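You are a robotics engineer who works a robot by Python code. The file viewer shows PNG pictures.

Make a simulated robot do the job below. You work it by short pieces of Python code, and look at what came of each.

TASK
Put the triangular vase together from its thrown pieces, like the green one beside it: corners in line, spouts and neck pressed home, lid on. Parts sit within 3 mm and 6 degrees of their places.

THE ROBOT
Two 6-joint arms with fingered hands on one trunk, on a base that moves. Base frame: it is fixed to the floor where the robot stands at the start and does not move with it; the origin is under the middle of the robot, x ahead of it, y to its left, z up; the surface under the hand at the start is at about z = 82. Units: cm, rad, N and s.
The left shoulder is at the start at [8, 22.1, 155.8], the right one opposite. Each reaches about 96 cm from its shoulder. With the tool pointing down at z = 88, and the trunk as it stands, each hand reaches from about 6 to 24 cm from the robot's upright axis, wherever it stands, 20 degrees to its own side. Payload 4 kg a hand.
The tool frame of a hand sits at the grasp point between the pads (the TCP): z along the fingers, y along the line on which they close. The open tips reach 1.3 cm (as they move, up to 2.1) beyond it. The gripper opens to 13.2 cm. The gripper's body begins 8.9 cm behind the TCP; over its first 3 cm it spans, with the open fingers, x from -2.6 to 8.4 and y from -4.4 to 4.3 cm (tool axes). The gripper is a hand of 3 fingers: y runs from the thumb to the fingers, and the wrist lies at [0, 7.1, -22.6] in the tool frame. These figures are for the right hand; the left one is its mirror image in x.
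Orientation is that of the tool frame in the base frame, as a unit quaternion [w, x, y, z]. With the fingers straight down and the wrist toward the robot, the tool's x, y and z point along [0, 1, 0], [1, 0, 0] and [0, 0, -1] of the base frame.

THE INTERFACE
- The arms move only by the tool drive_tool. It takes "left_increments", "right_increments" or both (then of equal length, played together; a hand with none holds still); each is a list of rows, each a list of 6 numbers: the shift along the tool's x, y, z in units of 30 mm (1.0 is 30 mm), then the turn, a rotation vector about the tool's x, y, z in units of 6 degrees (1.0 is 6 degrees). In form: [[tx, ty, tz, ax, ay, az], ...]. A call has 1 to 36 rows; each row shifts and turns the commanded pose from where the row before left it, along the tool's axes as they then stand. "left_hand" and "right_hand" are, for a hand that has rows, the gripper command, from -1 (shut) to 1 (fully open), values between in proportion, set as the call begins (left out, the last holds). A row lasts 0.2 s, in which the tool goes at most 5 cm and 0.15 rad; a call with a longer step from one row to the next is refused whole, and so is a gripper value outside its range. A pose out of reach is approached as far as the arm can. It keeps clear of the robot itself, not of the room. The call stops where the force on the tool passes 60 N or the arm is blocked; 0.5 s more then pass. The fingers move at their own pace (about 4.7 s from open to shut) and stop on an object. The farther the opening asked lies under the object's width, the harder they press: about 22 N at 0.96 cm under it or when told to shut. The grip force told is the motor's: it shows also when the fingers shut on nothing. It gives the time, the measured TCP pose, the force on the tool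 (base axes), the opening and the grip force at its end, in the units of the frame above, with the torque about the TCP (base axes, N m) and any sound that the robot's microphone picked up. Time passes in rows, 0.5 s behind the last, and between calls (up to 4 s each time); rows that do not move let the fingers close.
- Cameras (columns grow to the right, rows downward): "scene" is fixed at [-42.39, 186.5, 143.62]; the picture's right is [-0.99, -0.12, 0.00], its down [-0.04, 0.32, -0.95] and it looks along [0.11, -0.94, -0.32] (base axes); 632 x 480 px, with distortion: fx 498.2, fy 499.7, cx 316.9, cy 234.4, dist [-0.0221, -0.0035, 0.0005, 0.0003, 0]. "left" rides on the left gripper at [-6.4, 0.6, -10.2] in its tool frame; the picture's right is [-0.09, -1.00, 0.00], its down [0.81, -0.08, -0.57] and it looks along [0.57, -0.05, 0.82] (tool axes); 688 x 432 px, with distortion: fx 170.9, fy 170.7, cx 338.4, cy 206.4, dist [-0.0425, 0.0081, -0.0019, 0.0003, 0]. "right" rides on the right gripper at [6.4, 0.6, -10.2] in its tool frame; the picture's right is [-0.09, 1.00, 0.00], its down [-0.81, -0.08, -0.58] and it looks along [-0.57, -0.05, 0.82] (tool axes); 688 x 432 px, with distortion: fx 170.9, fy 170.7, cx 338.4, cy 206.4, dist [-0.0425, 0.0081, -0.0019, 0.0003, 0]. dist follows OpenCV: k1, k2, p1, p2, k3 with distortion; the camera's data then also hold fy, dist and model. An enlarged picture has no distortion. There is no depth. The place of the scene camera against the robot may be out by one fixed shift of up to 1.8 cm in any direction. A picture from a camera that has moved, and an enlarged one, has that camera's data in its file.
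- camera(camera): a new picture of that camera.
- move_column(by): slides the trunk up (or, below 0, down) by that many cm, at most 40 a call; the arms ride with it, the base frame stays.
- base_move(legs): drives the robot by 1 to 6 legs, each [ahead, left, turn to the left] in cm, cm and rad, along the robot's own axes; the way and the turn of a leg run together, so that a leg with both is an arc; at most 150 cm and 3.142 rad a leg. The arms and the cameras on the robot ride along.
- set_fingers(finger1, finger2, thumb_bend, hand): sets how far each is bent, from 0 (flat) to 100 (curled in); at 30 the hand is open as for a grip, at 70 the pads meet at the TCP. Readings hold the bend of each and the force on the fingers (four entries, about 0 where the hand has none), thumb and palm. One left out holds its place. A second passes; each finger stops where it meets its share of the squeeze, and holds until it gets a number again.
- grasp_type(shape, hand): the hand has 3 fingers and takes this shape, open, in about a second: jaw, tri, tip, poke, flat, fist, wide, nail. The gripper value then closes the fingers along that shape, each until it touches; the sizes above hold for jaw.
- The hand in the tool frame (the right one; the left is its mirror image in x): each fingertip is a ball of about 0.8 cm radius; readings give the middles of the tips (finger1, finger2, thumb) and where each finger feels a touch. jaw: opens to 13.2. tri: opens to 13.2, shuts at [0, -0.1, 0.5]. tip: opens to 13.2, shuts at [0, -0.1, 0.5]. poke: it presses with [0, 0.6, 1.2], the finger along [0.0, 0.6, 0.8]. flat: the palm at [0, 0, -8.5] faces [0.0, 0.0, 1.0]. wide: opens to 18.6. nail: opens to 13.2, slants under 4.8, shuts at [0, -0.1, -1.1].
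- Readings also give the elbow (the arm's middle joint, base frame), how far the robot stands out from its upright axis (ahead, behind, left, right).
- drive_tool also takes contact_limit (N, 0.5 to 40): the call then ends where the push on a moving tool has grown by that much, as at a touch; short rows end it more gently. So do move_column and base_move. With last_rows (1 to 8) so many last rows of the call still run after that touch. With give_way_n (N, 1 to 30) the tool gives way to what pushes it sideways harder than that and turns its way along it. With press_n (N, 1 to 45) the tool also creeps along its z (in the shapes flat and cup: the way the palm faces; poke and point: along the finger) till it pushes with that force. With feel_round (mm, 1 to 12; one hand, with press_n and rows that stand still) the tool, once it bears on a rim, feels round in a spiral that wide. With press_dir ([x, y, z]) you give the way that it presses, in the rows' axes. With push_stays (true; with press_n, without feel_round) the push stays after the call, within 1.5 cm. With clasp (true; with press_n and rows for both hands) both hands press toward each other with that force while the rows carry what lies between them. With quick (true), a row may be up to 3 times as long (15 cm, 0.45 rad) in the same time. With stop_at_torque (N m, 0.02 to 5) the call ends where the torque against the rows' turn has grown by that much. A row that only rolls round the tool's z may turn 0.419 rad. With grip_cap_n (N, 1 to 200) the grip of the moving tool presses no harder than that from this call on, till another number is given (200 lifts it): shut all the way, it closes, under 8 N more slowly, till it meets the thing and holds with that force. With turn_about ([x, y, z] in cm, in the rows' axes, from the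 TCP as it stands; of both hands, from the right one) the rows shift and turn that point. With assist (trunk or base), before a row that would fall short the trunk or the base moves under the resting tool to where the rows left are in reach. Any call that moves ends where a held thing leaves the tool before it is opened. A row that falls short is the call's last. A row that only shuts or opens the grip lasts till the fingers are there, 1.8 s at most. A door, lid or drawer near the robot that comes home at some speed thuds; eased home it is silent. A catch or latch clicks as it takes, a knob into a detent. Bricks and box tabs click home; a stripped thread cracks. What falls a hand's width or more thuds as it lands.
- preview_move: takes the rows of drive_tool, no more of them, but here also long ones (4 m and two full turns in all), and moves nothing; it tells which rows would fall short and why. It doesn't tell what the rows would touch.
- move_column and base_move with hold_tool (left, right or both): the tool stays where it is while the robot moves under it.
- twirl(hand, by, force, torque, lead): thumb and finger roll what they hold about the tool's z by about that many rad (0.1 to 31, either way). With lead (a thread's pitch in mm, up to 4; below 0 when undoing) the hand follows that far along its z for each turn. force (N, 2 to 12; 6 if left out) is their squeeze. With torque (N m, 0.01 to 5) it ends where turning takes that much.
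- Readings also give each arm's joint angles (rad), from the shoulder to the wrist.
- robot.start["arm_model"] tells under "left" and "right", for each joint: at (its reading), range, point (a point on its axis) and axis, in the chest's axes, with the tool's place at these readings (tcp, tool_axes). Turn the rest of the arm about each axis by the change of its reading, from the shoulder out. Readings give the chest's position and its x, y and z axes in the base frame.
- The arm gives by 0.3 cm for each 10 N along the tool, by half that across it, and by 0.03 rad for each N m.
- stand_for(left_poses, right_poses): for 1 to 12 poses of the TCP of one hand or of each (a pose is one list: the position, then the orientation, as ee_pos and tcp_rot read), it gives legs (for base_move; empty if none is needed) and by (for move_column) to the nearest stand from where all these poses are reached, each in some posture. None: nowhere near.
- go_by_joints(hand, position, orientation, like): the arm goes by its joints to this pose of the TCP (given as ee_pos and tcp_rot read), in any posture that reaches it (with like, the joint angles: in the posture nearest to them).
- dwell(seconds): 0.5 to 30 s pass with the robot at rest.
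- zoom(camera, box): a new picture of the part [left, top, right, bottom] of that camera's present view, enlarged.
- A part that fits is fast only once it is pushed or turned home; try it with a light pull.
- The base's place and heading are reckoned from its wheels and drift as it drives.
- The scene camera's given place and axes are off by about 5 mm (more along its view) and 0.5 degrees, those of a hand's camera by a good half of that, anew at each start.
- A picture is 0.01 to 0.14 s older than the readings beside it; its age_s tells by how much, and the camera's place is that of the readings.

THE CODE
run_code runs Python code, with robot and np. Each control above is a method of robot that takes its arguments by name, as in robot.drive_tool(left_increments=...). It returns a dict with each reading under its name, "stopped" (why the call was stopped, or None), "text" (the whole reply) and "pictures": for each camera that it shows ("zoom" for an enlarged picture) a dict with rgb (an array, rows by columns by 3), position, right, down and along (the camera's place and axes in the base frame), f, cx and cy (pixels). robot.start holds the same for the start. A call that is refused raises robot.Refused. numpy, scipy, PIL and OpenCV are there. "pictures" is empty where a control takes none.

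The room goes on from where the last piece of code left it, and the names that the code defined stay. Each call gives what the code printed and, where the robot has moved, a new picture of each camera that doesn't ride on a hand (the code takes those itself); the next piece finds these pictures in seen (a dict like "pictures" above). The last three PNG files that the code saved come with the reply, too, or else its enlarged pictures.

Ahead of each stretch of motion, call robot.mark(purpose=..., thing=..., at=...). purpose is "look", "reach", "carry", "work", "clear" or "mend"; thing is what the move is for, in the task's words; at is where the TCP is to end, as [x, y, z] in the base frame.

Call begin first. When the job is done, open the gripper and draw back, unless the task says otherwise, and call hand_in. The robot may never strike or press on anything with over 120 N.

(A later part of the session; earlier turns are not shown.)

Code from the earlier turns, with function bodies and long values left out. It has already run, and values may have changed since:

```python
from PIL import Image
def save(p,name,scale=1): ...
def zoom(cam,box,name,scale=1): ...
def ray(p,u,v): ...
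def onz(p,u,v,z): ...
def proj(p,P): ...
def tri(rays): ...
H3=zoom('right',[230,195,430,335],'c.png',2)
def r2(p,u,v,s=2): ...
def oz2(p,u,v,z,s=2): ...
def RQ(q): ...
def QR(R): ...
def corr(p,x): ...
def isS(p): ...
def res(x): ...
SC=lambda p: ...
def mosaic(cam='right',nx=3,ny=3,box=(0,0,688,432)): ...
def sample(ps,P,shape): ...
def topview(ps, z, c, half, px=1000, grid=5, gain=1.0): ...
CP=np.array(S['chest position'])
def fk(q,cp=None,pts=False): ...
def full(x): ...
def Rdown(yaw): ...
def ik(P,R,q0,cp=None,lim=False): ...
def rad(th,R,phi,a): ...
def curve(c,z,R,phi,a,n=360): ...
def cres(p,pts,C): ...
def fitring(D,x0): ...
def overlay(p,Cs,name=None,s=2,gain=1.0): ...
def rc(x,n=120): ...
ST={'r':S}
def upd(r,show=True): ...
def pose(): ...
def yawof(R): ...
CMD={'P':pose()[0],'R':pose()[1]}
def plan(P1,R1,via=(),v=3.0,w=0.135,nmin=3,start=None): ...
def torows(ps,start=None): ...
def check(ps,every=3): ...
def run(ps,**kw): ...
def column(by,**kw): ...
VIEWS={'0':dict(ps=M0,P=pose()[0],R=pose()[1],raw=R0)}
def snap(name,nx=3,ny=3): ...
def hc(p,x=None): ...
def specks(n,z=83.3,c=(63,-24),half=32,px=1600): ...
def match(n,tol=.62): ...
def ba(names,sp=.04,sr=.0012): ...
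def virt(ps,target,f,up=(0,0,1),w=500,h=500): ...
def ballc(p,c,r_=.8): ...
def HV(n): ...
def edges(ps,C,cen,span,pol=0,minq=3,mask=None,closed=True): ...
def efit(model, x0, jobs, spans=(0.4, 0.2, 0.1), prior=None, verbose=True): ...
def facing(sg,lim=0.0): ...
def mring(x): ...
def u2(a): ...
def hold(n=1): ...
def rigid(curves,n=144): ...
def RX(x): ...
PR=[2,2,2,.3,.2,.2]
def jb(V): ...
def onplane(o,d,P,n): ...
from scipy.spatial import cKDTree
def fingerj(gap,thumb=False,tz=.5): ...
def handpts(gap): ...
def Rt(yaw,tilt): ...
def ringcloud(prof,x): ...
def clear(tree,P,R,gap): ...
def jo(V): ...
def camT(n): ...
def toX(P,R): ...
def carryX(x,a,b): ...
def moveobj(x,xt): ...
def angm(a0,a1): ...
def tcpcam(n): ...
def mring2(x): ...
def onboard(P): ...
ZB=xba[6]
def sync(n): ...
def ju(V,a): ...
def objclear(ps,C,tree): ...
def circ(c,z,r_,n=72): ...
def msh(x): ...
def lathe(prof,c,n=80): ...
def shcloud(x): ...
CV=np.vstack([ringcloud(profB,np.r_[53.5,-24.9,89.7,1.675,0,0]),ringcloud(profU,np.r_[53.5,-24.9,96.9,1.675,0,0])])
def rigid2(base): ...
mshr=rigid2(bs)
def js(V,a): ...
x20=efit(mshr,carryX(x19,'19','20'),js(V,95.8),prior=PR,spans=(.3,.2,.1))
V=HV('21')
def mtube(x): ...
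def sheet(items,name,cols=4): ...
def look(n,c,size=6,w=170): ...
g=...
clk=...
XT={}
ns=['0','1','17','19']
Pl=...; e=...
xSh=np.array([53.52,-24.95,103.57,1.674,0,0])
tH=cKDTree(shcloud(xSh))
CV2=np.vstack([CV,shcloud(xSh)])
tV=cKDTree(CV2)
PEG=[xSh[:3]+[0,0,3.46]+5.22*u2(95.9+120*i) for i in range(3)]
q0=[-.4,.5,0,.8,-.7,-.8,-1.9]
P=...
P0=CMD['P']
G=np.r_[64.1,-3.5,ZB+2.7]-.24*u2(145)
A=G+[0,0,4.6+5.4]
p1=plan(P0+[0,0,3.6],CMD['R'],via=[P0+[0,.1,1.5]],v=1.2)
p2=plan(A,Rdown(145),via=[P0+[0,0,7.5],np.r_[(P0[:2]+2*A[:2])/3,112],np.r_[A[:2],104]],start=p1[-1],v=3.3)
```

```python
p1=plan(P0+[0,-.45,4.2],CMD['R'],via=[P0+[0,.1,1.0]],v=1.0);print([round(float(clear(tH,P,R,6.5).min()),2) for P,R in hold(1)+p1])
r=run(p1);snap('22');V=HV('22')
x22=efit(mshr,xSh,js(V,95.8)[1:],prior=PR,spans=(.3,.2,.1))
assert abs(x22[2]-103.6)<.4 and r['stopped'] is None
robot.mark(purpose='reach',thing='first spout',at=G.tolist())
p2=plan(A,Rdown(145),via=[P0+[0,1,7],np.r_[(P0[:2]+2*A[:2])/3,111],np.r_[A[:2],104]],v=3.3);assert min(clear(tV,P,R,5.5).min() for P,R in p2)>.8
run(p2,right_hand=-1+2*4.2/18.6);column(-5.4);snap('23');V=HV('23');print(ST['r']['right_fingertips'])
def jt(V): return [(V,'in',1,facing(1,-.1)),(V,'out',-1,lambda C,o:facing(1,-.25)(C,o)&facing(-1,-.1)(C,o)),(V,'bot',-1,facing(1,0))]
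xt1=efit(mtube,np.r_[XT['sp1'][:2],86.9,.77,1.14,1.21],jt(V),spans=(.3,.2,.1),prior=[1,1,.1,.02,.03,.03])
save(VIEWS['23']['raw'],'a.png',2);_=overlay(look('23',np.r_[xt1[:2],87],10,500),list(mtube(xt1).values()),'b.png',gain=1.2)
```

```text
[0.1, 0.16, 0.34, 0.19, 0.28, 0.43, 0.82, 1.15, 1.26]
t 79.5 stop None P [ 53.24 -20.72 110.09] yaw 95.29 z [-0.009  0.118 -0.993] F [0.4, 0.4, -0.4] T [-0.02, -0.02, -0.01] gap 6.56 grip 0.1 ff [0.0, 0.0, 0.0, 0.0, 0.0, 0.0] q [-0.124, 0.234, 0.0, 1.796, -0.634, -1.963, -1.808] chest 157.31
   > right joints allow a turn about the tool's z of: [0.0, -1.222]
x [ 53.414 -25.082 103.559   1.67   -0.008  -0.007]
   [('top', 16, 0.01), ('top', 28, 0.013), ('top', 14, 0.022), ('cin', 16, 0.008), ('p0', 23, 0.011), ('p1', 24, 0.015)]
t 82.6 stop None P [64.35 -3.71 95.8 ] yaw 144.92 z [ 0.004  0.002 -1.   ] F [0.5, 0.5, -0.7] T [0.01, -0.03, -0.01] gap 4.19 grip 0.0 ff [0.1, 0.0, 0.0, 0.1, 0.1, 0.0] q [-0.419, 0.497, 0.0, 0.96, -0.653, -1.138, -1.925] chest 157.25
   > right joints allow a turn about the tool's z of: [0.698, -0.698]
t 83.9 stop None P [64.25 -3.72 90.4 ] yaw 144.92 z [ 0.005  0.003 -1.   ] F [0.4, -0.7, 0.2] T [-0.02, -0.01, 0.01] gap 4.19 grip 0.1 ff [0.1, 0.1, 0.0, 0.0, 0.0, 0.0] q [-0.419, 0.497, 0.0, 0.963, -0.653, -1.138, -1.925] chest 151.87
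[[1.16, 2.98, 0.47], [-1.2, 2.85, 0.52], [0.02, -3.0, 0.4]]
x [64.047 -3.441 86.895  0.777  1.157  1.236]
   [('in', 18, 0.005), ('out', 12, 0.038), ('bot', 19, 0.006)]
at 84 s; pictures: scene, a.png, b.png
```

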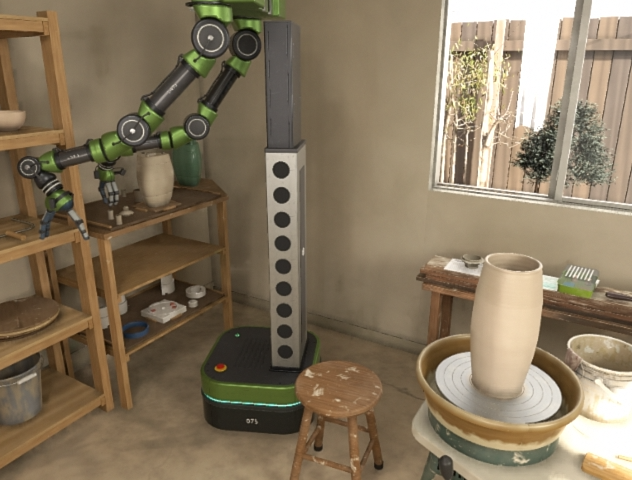

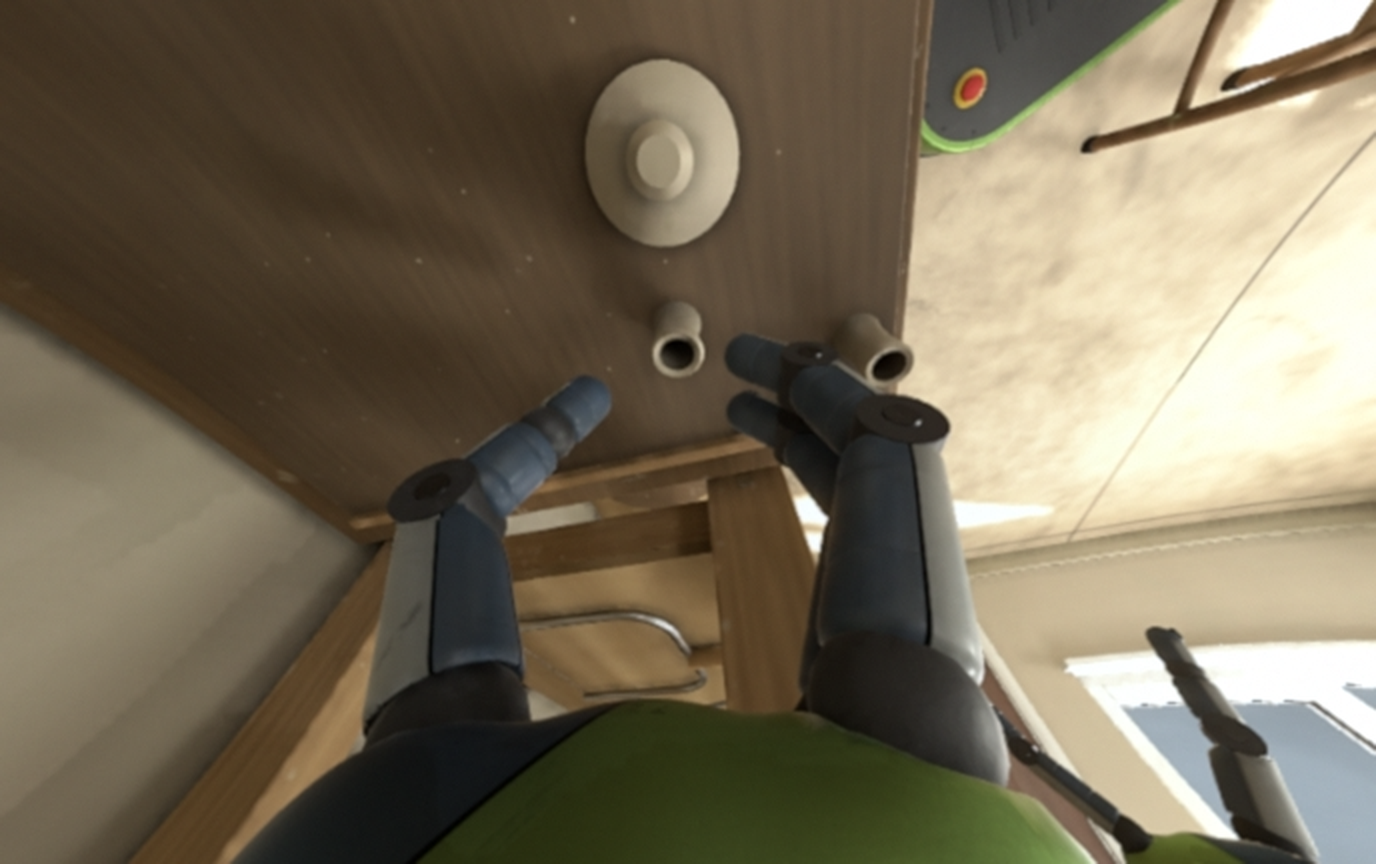

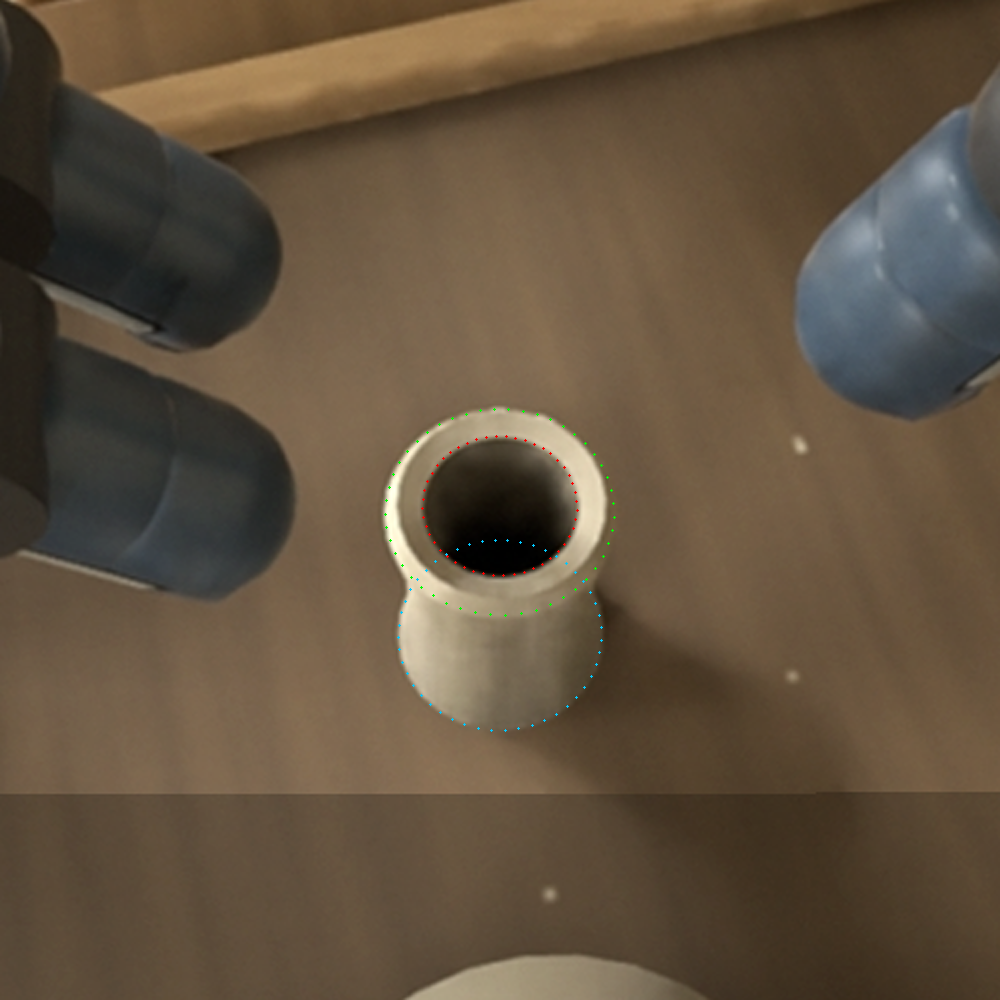

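```python
sync('23');G=np.r_[xt1[:2],ZB+2.62]-.2*u2(145)
robot.mark(purpose='reach',thing='first spout',at=G.tolist())
run(plan(G,Rdown(145),via=[G+[0,0,3.5]],v=1.6))
r=run(hold(1),right_hand=-1);print(r['right_fingertips']);snap('24')
robot.mark(purpose='carry',thing='first spout',at=(PEG[0]+[0,0,2.62]).tolist())
run(plan(CMD['P']+[0,0,3],CMD['R'],v=1.3));snap('25')
bsp={'in':circ((0,0),3.57,.777,48),'out':circ((0,0),3.40,1.15,48),'bot':circ((0,0),0,1.235,48)};msp=rigid2(bsp)
PT=[1,1,1,1e-4,.2,.2]
x24=efit(msp,np.r_[xt1[:2],ZB,0,0,0],jt(HV('24')),spans=(.3,.2,.1),prior=PT)
x25=efit(msp,carryX(x24,'24','25'),jt(HV('25')),spans=(.3,.2,.1),prior=PT);print(carryX(x24,'24','25'))
sheet([(look('24',x24[:3]+[0,0,2],7,340),list(msp(x24).values())),(look('25',x25[:3]+[0,0,2],7,340),list(msp(x25).values()))],'a.png',2)
VIEWS['25']['sc']=zoom('scene',[96,198,132,225],'b.png',2)
```

```text
sync [-0.028 -0.073 -0.235]
t 85.9 stop None P [64.24 -3.55 85.98] yaw 144.92 z [ 0.005  0.003 -1.   ] F [0.3, 0.0, -0.7] T [0.02, 0.0, -0.01] gap 4.19 grip 0.1 ff [0.0, 0.0, 0.0, 0.0, 0.1, 0.0] q [-0.421, 0.564, 0.0, 0.716, -0.716, -0.998, -1.792] chest 151.87
   > right joints allow a turn about the tool's z of: [0.349, -0.698]
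t 88.2 stop None P [64.23 -3.55 85.97] yaw 144.92 z [ 0.004  0.002 -1.   ] F [0.3, -0.7, -0.8] T [0.0, 0.01, 0.01] gap 1.44 grip 18.9 ff [8.9, 6.8, 0.1, 0.0, 15.0, 0.0] q [-0.421, 0.564, 0.0, 0.716, -0.716, -0.998, -1.792] chest 151.87
   > right_touch: [[0.79, 0.95, 0.49], [-0.72, 1.0, 0.54], [-0.11, -0.85, 0.31]]
   > right joints allow a turn about the tool's z of: [0.349, -0.698]
[[1.22, 1.29, 0.49], [-1.17, 1.37, 0.53], [-0.01, -1.45, 0.25]]
t 89.5 stop None P [64.17 -3.63 88.9 ] yaw 144.92 z [ 0.005  0.003 -1.   ] F [0.1, -0.2, 0.7] T [0.0, 0.03, 0.01] gap 1.39 grip 22.2 ff [11.8, 9.1, 0.0, 0.0, 19.8, 0.1] q [-0.422, 0.508, 0.0, 0.899, -0.668, -1.098, -1.887] chest 151.87
   > right_touch: [[0.81, 0.85, 0.47], [-0.68, 1.01, 0.44], [-0.08, -0.78, 0.2]]
   > right joints allow a turn about the tool's z of: [0.698, -0.698]
x [64.271 -3.532 83.537 -0.    -0.019 -0.077]
   [('in', 21, 0.004), ('out', 9, 0.049), ('bot', 16, 0.003)]
x [64.123 -3.631 86.603 -0.    -0.012 -0.073]
   [('in', 25, 0.004), ('out', 9, 0.038), ('bot', 11, 0.005)]
[64.114 -3.659 86.637 -0.    -0.018 -0.078]
at 89 s; pictures: scene, a.png, b.png
```

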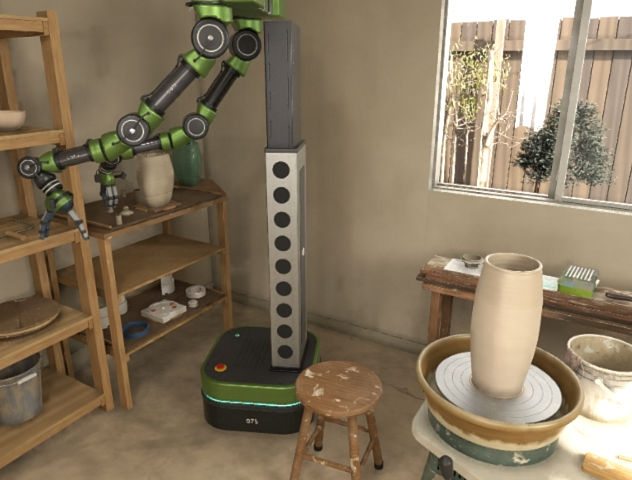

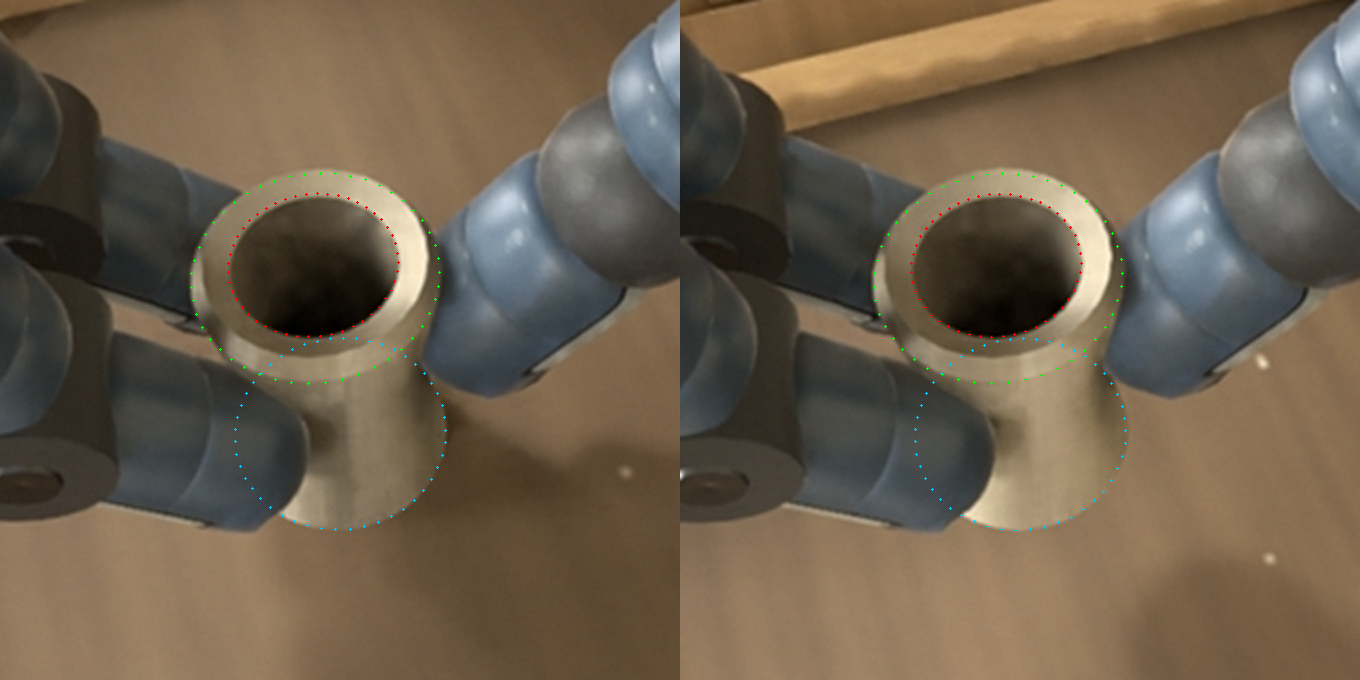

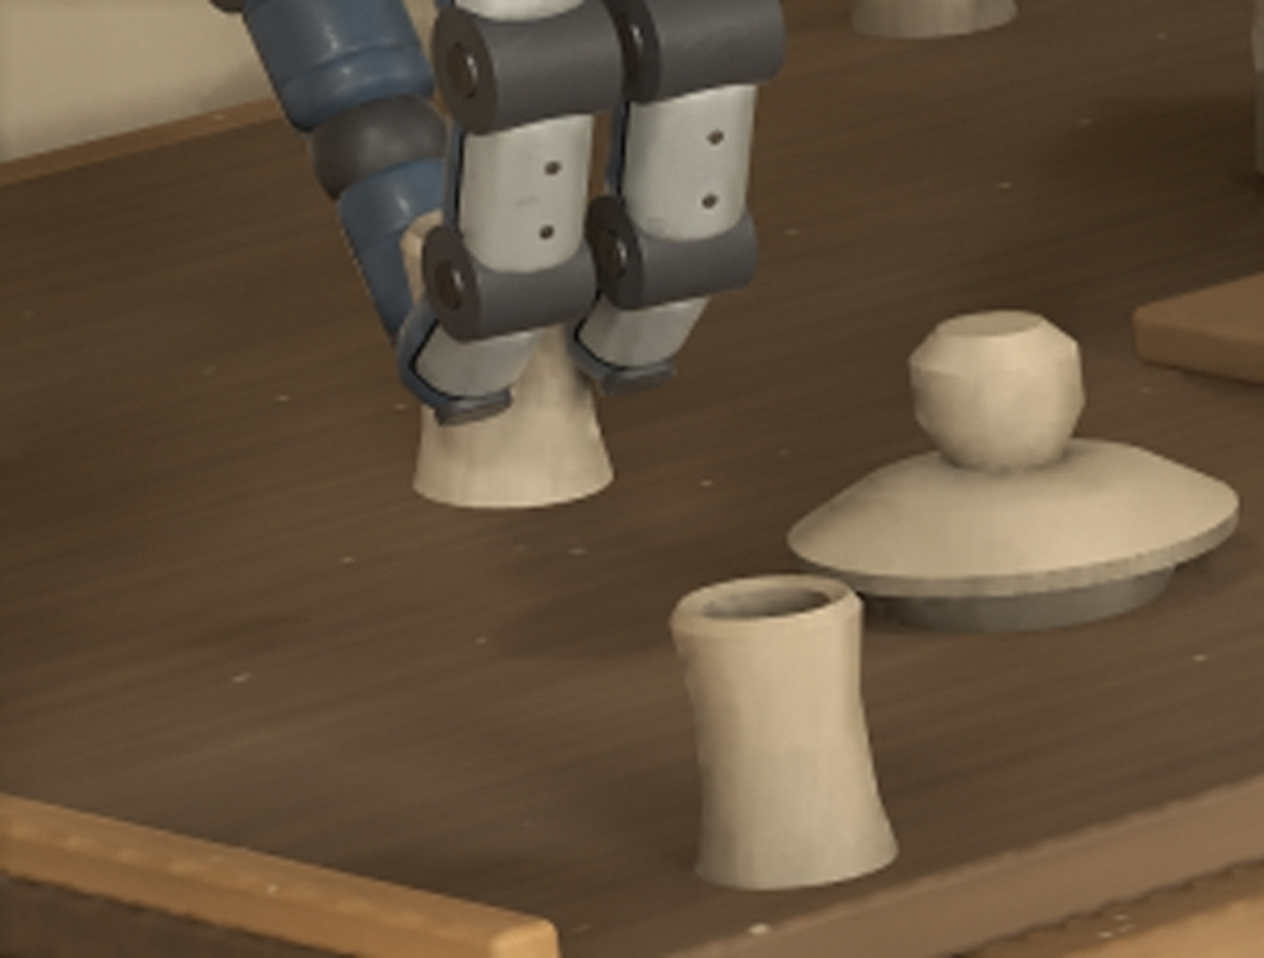

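```python
def mtube2(x): return {'in':circ(x[:2],x[2],x[3],48),'tout':circ(x[:2],x[2],x[4],48),'out':circ(x[:2],x[2]-.17,x[5],48),'bot':circ(x[:2],ZB,x[6],48)}
side=lambda C,o:facing(1,-.15)(C,o)&facing(-1,-.12)(C,o)
def jt2(V): return [(V,'in',1),(V,'tout',-1,facing(-1,.35)),(V,'out',-1,side),(V,'bot',-1,facing(1,0))]
xx=efit(mtube2,np.r_[xt1[:2],86.9,.77,1.05,1.14,1.23],jt2(HV('23')),spans=(.15,.08),prior=[1,1,.2,.1,.1,.1,.1])
bsp={k_:C-[0,0,ZB] for k_,C in mtube2(np.r_[0,0,xx[2:]]).items()};msp=rigid2(bsp)
def jh(V,a): return [(V,'in',1),(V,'tout',-1,angm(a-130,a-60)),(V,'out',-1,side),(V,'bot',-1,angm(a+65,a+175))]
x25=efit(msp,x25,jh(HV('25'),145),spans=(.12,.07),prior=PT)
sync('25')
xSh=np.array([53.47,-25.0,103.57,1.672,0,0]);PEG=[xSh[:3]+[0,0,3.46]+5.22*u2(95.8+120*i) for i in range(3)]
P1,R1=moveobj(x25,np.r_[PEG[1]+[0,0,2.0],0,0,0]);P0=CMD['P']
ps=plan(P1,R1,via=[P0+[0,0,16],P0+[-3,-4,27],np.r_[(P0[:2]+2*P1[:2])/3,P1[2]+3]],v=3.6)
cl_=objclear(ps,msp(x25)['bot'],tV);ch=min(clear(tV,P,R,1.6).min() for P,R in ps);print(cl_.round(1),ch);check(ps,30)
assert cl_.min()>1.1 and ch>1.5
robot.mark(purpose='carry',thing='first spout',at=(P1-[0,0,2]).tolist())
run(ps);snap('26');V=HV('26')
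x26=efit(msp,carryX(x25,'25','26'),jh(V,145)[:3],spans=(.12,.07),prior=[.05,.05,.05,1e-4,.01,.01]);print(carryX(x25,'25','26'))
_=overlay(V[-1],list(msp(x26).values())+list(mshr(xSh).values()),'a.png')
_=overlay(look('26',PEG[1]+[0,0,2],9,500),list(msp(x26).values())+list(mshr(xSh).values()),'c.png')
VIEWS['26']['sc']=zoom('scene',[136,138,176,168],'b.png',2)
```

```text
x [64.066 -3.428 86.823  0.776  1.126  1.185  1.255]
   [('in', 40, 0.004), ('tout', 13, 0.011), ('out', 6, 0.006), ('bot', 19, 0.003)]
x [64.165 -3.61  86.546 -0.    -0.021 -0.07 ]
   [('in', 48, 0.003), ('tout', 10, 0.006), ('out', 7, 0.005), ('bot', 9, 0.003)]
sync [-0.014 -0.081  0.037]
[15.8 15.4 14.7 13.9 13.2 12.2 10.9  9.   6.6  4.5  3.3  3.   2.5  1.8  1.4  1.4] 2.5476096580506753
0 [64.2 -3.6 89.6] 145 [-0.42  0.52  0.89 -0.66 -1.11 -1.9 ] 0.0 OK
15 [ 49.4 -28.1 111.5] 145 [ 0.07  0.13  2.14 -0.33 -1.72 -2.75] 0.0 OK
t 93.6 stop None P [ 49.34 -28.05 111.33] yaw 144.79 z [-0.062  0.024 -0.998] F [0.6, 0.4, -0.1] T [0.02, 0.0, -0.01] gap 1.33 grip 21.8 ff [11.5, 8.9, 0.0, 0.0, 19.3, 0.0] q [0.068, 0.122, 0.0, 2.159, -0.328, -1.717, -2.745] chest 151.84
   > right_touch: [[0.85, 0.87, 0.41], [-0.77, 0.94, 0.42], [-0.06, -0.95, 0.3]]
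   > right joints allow a turn about the tool's z of: [0.698, -0.175]
x [ 49.195 -28.09  109.086  -0.002  -0.      0.004]
   [('in', 48, 0.003), ('tout', 2, 0.001), ('out', 7, 0.005)]
[ 49.172 -28.068 109.087  -0.002  -0.002  -0.001]
at 94 s; pictures: scene, a.png, c.png, b.png
```

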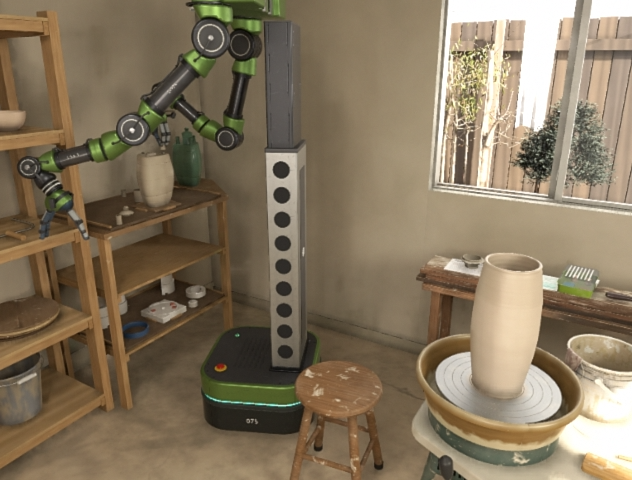

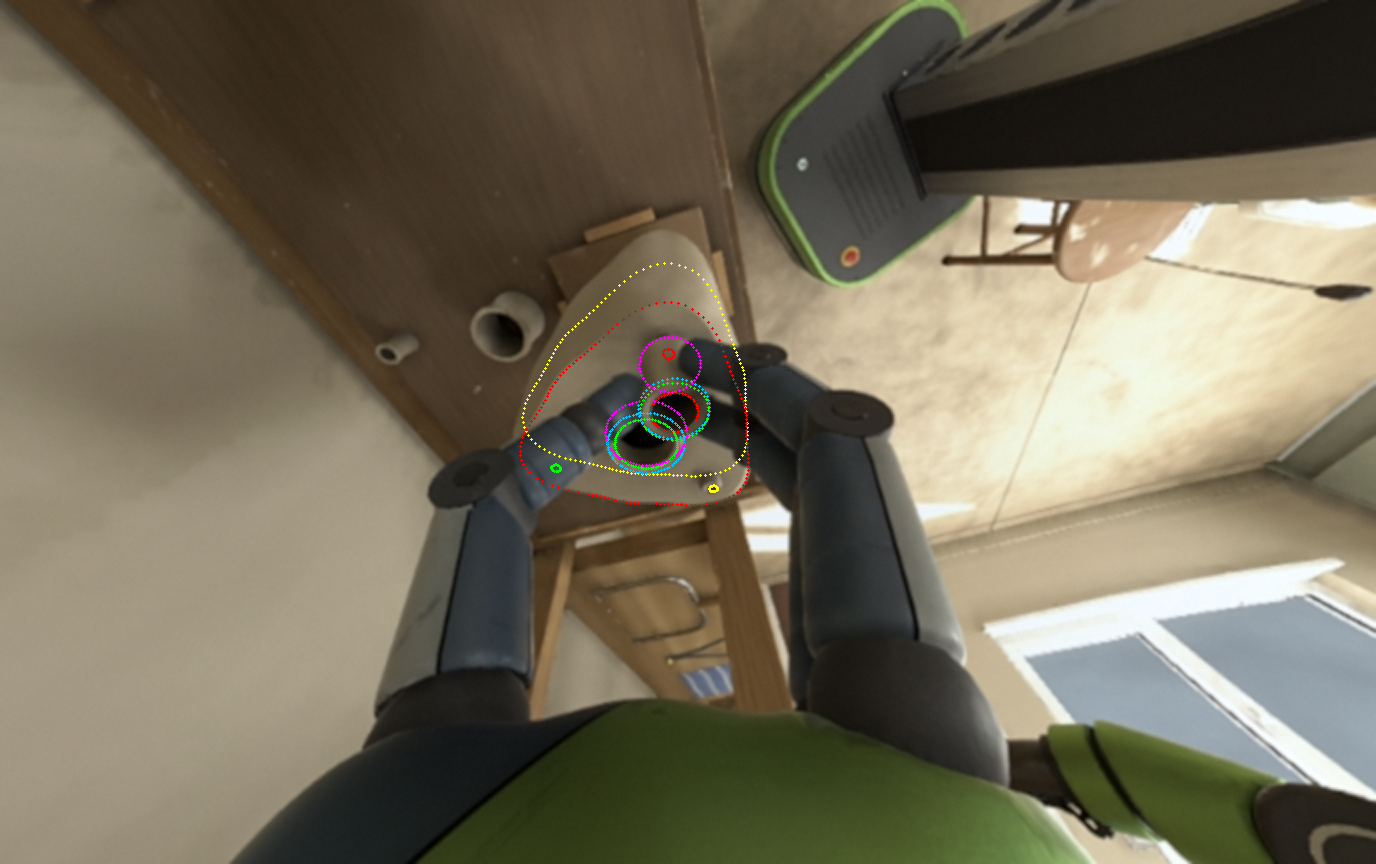

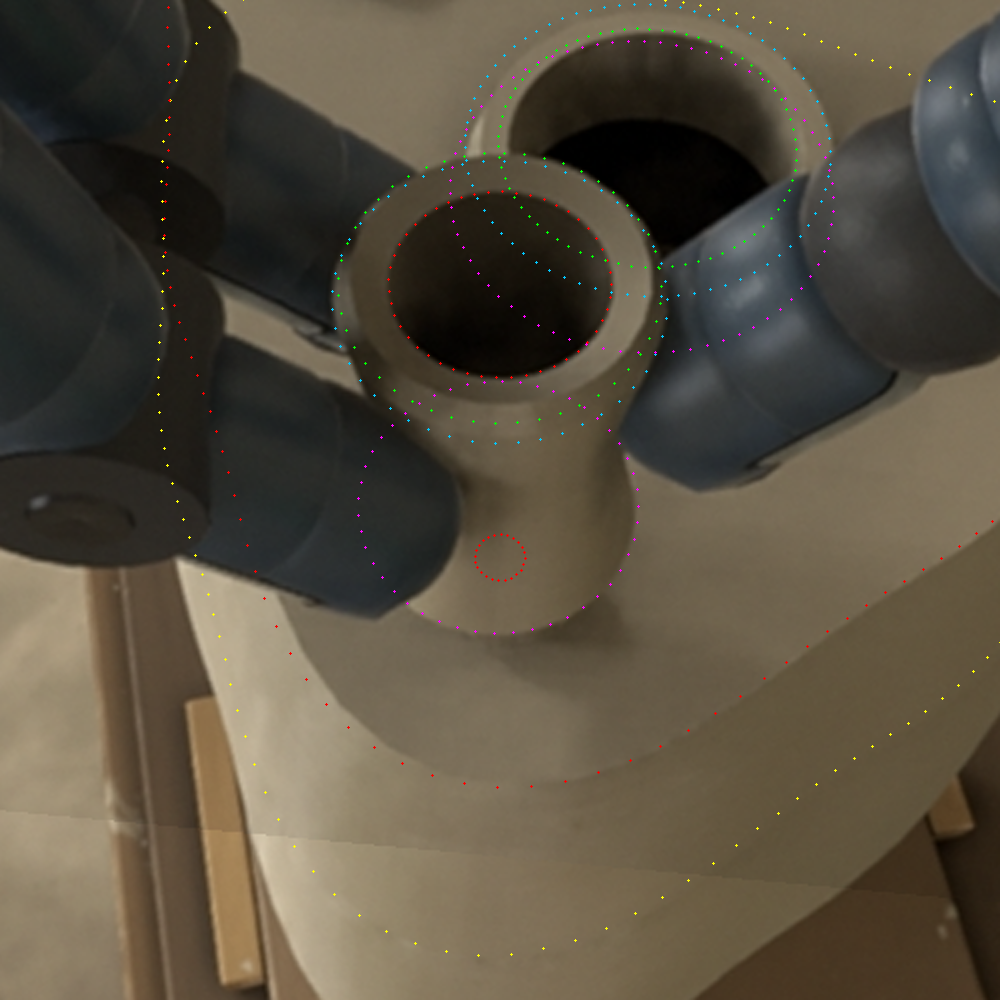

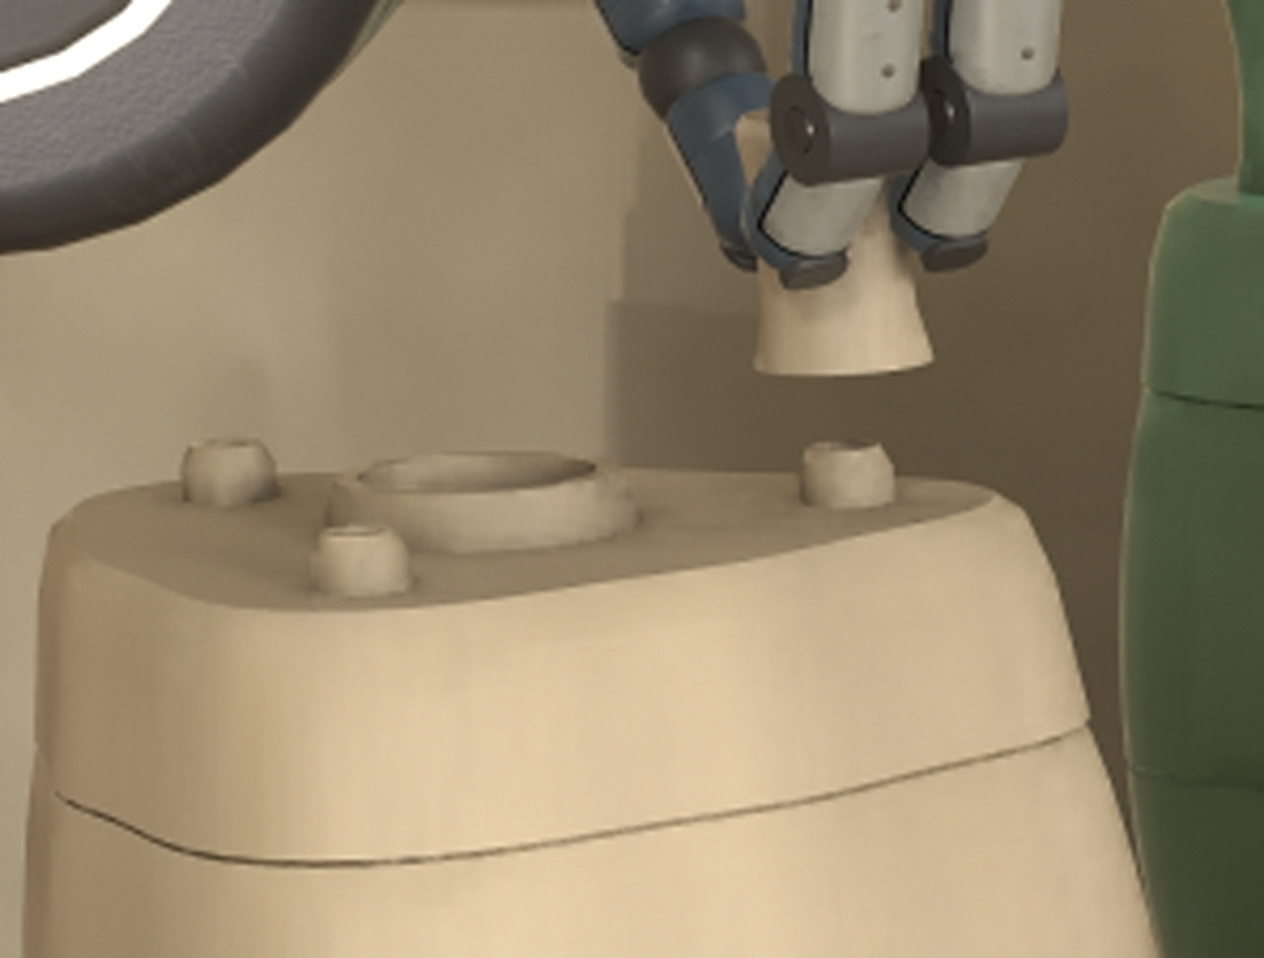

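```python
LAT=np.array([.914,.407,0]);DEP=np.array([.407,-.914,0])
def scoff(p,uvA,uvB,P):
    p=SC(p);a=onplane(*r2(p,*uvA),P,DEP);b=onplane(*r2(p,*uvB),P,DEP);return (a-b)@LAT,(a-b)[2]
def fuse(dh,sl,a):
    A_=np.array([u2(a)[:2]/.03,u2(a+90)[:2]/.08,LAT[:2]/.03]);b=np.array([dh[:2]@u2(a)[:2]/.03,dh[:2]@u2(a+90)[:2]/.08,sl/.03])
    return np.linalg.lstsq(A_,b,rcond=None)[0]
xs26=efit(mshr,xSh,[(V,'top',0,angm(200,290)),(V,'top',-1,angm(20,110)),(V,'cin',1,angm(-20,120)),(V,'p0',1)],prior=[.5,.5,.1,.01,.003,.003],spans=(.25,.15,.1))
pg_=mshr(xs26)['p1'].mean(0);dh=x26[:3]-[pg_[0],pg_[1],xs26[2]+3.46]
sl,sz=scoff(VIEWS['26']['sc'],(844,363),(849,500),PEG[1]);o=fuse(dh,sl,145);print(dh,dh@LAT,sl,sz,o)
assert np.linalg.norm(o)<.3
h=(dh[2]+sz)/2;P1=CMD['P']-np.r_[o,h]
robot.mark(purpose='carry',thing='first spout',at=P1.tolist())
r=run(plan(P1,CMD['R'],via=[P1+[0,0,h*.9]],v=.5),contact_limit=4)
_=zoom('scene',[136,138,176,168],'b.png',2);print(P1)
```

```text
x [ 53.591 -25.006 103.452   1.673   0.003   0.   ]
   [('top', 30, 0.005), ('top', 33, 0.008), ('cin', 26, 0.013), ('p0', 24, 0.022)]
[-0.168 -0.014  2.174] -0.15972664977445197 -0.09884383516257228 1.9909416301283898 [-0.132  0.03 ]
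t 95.4 stop None P [ 49.35 -28.14 109.38] yaw 144.79 z [-0.062  0.024 -0.998] F [0.4, -0.1, 2.6] T [0.0, 0.01, 0.0] gap 1.34 grip 22.0 ff [12.2, 9.0, 0.0, 0.0, 19.6, 0.0] q [0.068, 0.094, 0.0, 2.124, -0.325, -1.656, -2.724] chest 151.84
   > right_touch: [[0.83, 0.9, 0.5], [-0.67, 0.87, 0.37], [-0.11, -0.88, 0.21]]
   > right joints allow a turn about the tool's z of: [0.698, -0.175]
   > heard: snap
[ 49.569 -28.161 109.377]
at 95 s; pictures: scene, b.png
```

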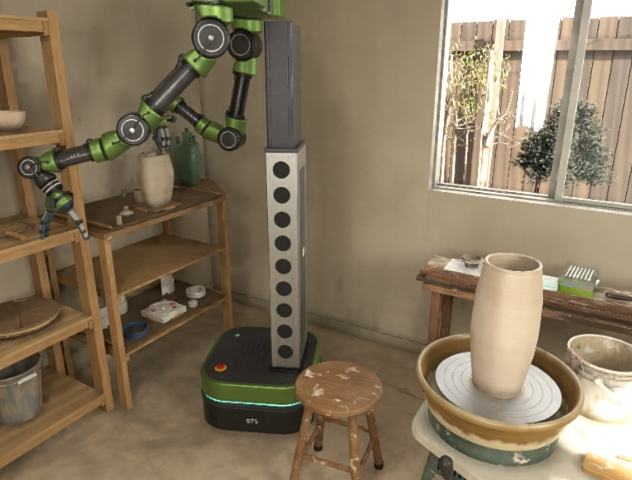

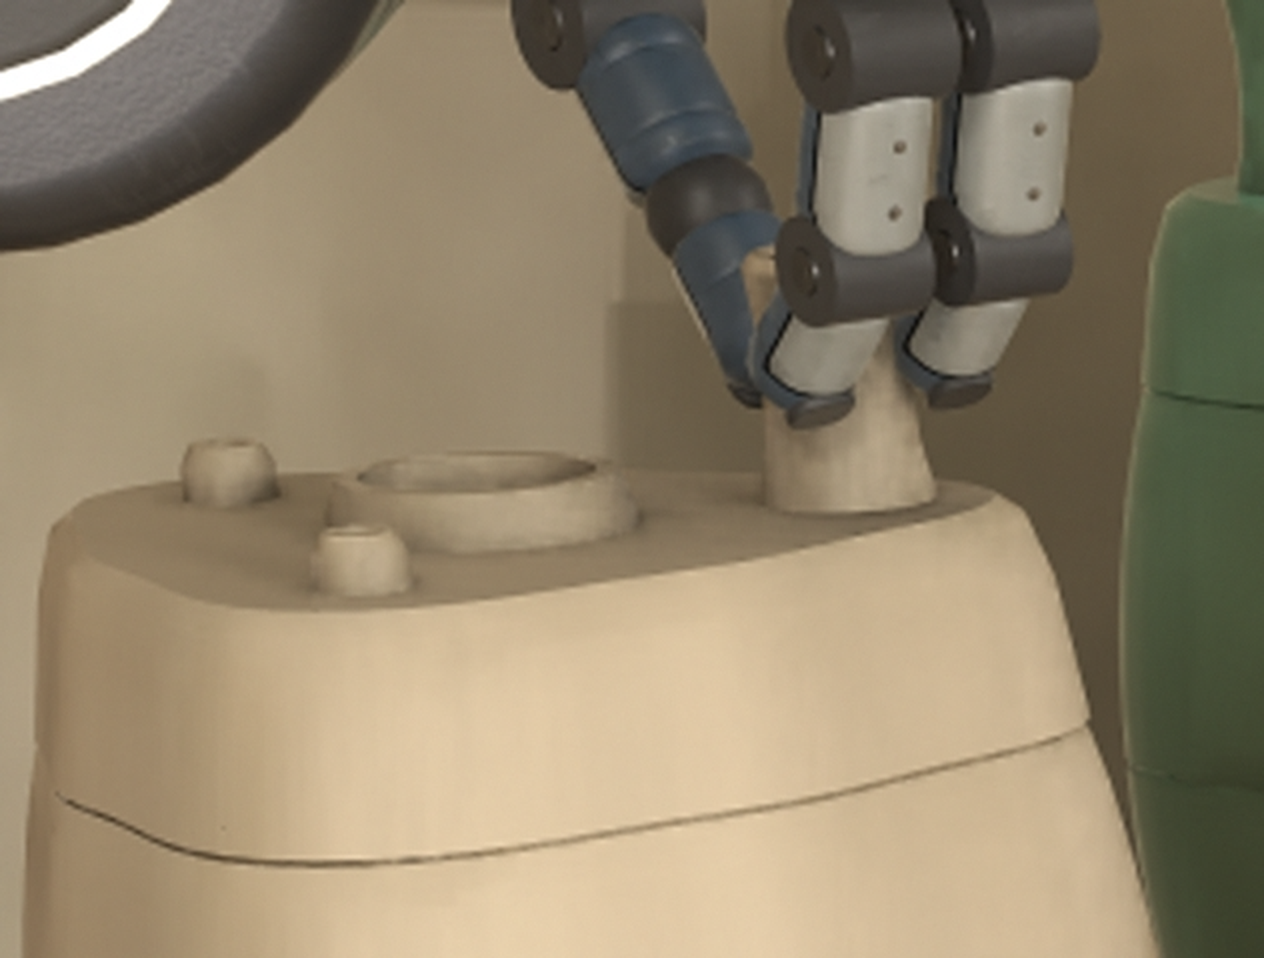

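```python
def presspull(thing,down=.2,up=.25):
    robot.mark(purpose='work',thing=thing,at=CMD['P'].tolist())
    P0=CMD['P'].copy();R=CMD['R']
    r=run([(P0-[0,0,down/2],R)]+[(P0-[0,0,down],R)]*3);print('press',r.get('right_mean force'))
    r=run([(P0,R)]+[(P0+[0,0,up],R)]*5);print('pull',r.get('right_mean force'));return r
r=presspull('first spout')
_=zoom('scene',[136,138,176,168],'b.png',2)
```

```text
t 96.3 stop None P [ 49.36 -28.14 109.33] yaw 144.80 z [-0.059  0.023 -0.998] F [-1.4, -1.2, 7.6] T [-0.03, 0.03, 0.0] gap 1.34 grip 22.3 ff [13.4, 9.1, 0.0, 0.0, 20.4, 0.0] q [0.068, 0.094, 0.0, 2.121, -0.326, -1.653, -2.723] chest 151.84
   > right_touch: [[0.83, 0.91, 0.5], [-0.79, 0.86, 0.36], [-0.13, -0.87, 0.33]]
   > right joints allow a turn about the tool's z of: [0.698, -0.175]
press [-0.95, -1.16, 7.42]
t 97.8 stop None P [ 49.35 -28.14 109.41] yaw 144.79 z [-0.063  0.021 -0.998] F [0.2, 0.7, -0.8] T [0.0, -0.02, 0.01] gap 1.33 grip 21.4 ff [12.2, 9.0, 0.0, 0.0, 19.5, 0.0] q [0.068, 0.094, 0.0, 2.126, -0.326, -1.66, -2.724] chest 151.75
   > right_touch: [[0.86, 0.87, 0.45], [-0.68, 0.89, 0.47], [-0.04, -0.87, 0.33]]
   > right joints allow a turn about the tool's z of: [0.698, -0.175]
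pull [0.25, 0.69, -0.37]
at 98 s; pictures: scene, b.png
```

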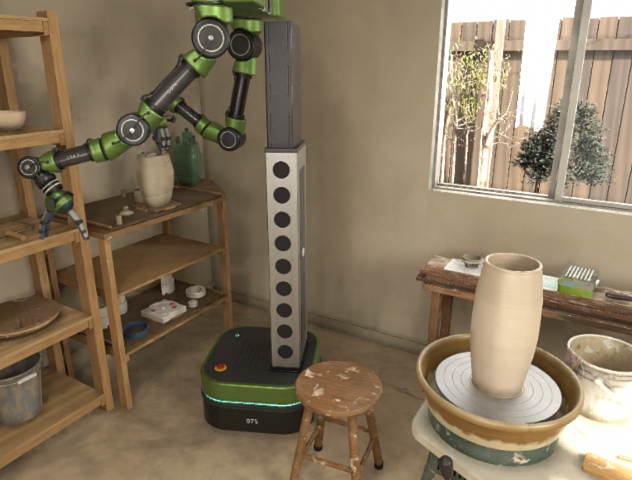

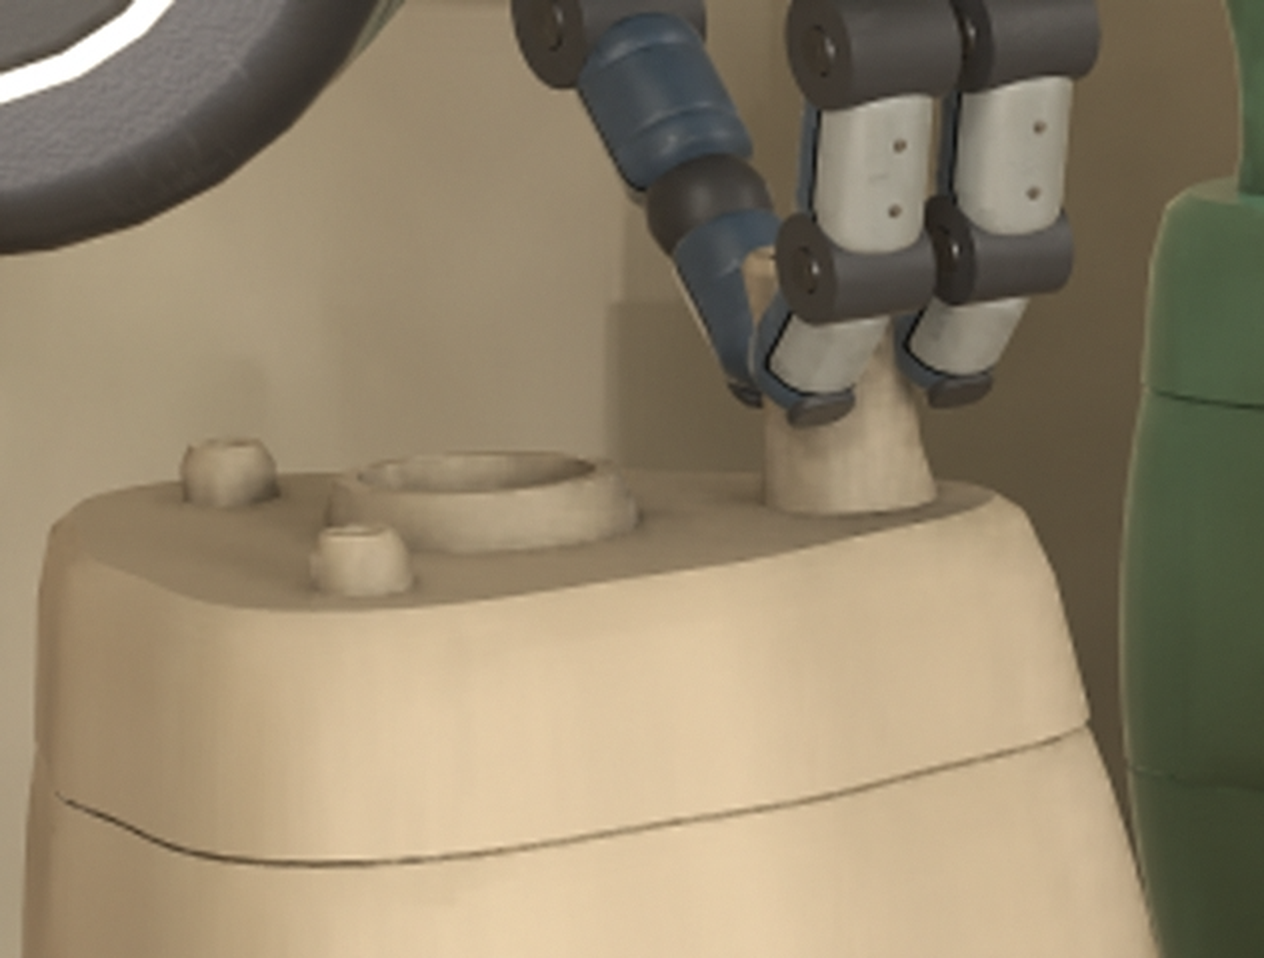

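```python
r=run([(CMD['P']+[0,0,.16],CMD['R'])]*5);print(r.get('right_mean force'))
_=zoom('scene',[136,138,176,168],'b.png',2)
```

```text
t 98.9 stop None P [ 49.46 -28.1  109.63] yaw 144.79 z [-0.063  0.021 -0.998] F [1.6, 1.3, -3.2] T [-0.02, 0.01, -0.02] gap 1.38 grip 22.0 ff [11.7, 9.5, 0.1, 0.0, 20.3, 0.0] q [0.068, 0.094, 0.0, 2.129, -0.326, -1.662, -2.726] chest 151.94
   > right_touch: [[0.85, 0.81, 0.41], [-0.74, 0.94, 0.43], [-0.08, -0.92, 0.28]]
   > right joints allow a turn about the tool's z of: [0.698, -0.175]
[0.47, 0.71, -2.07]
at 99 s; pictures: scene, b.png
```

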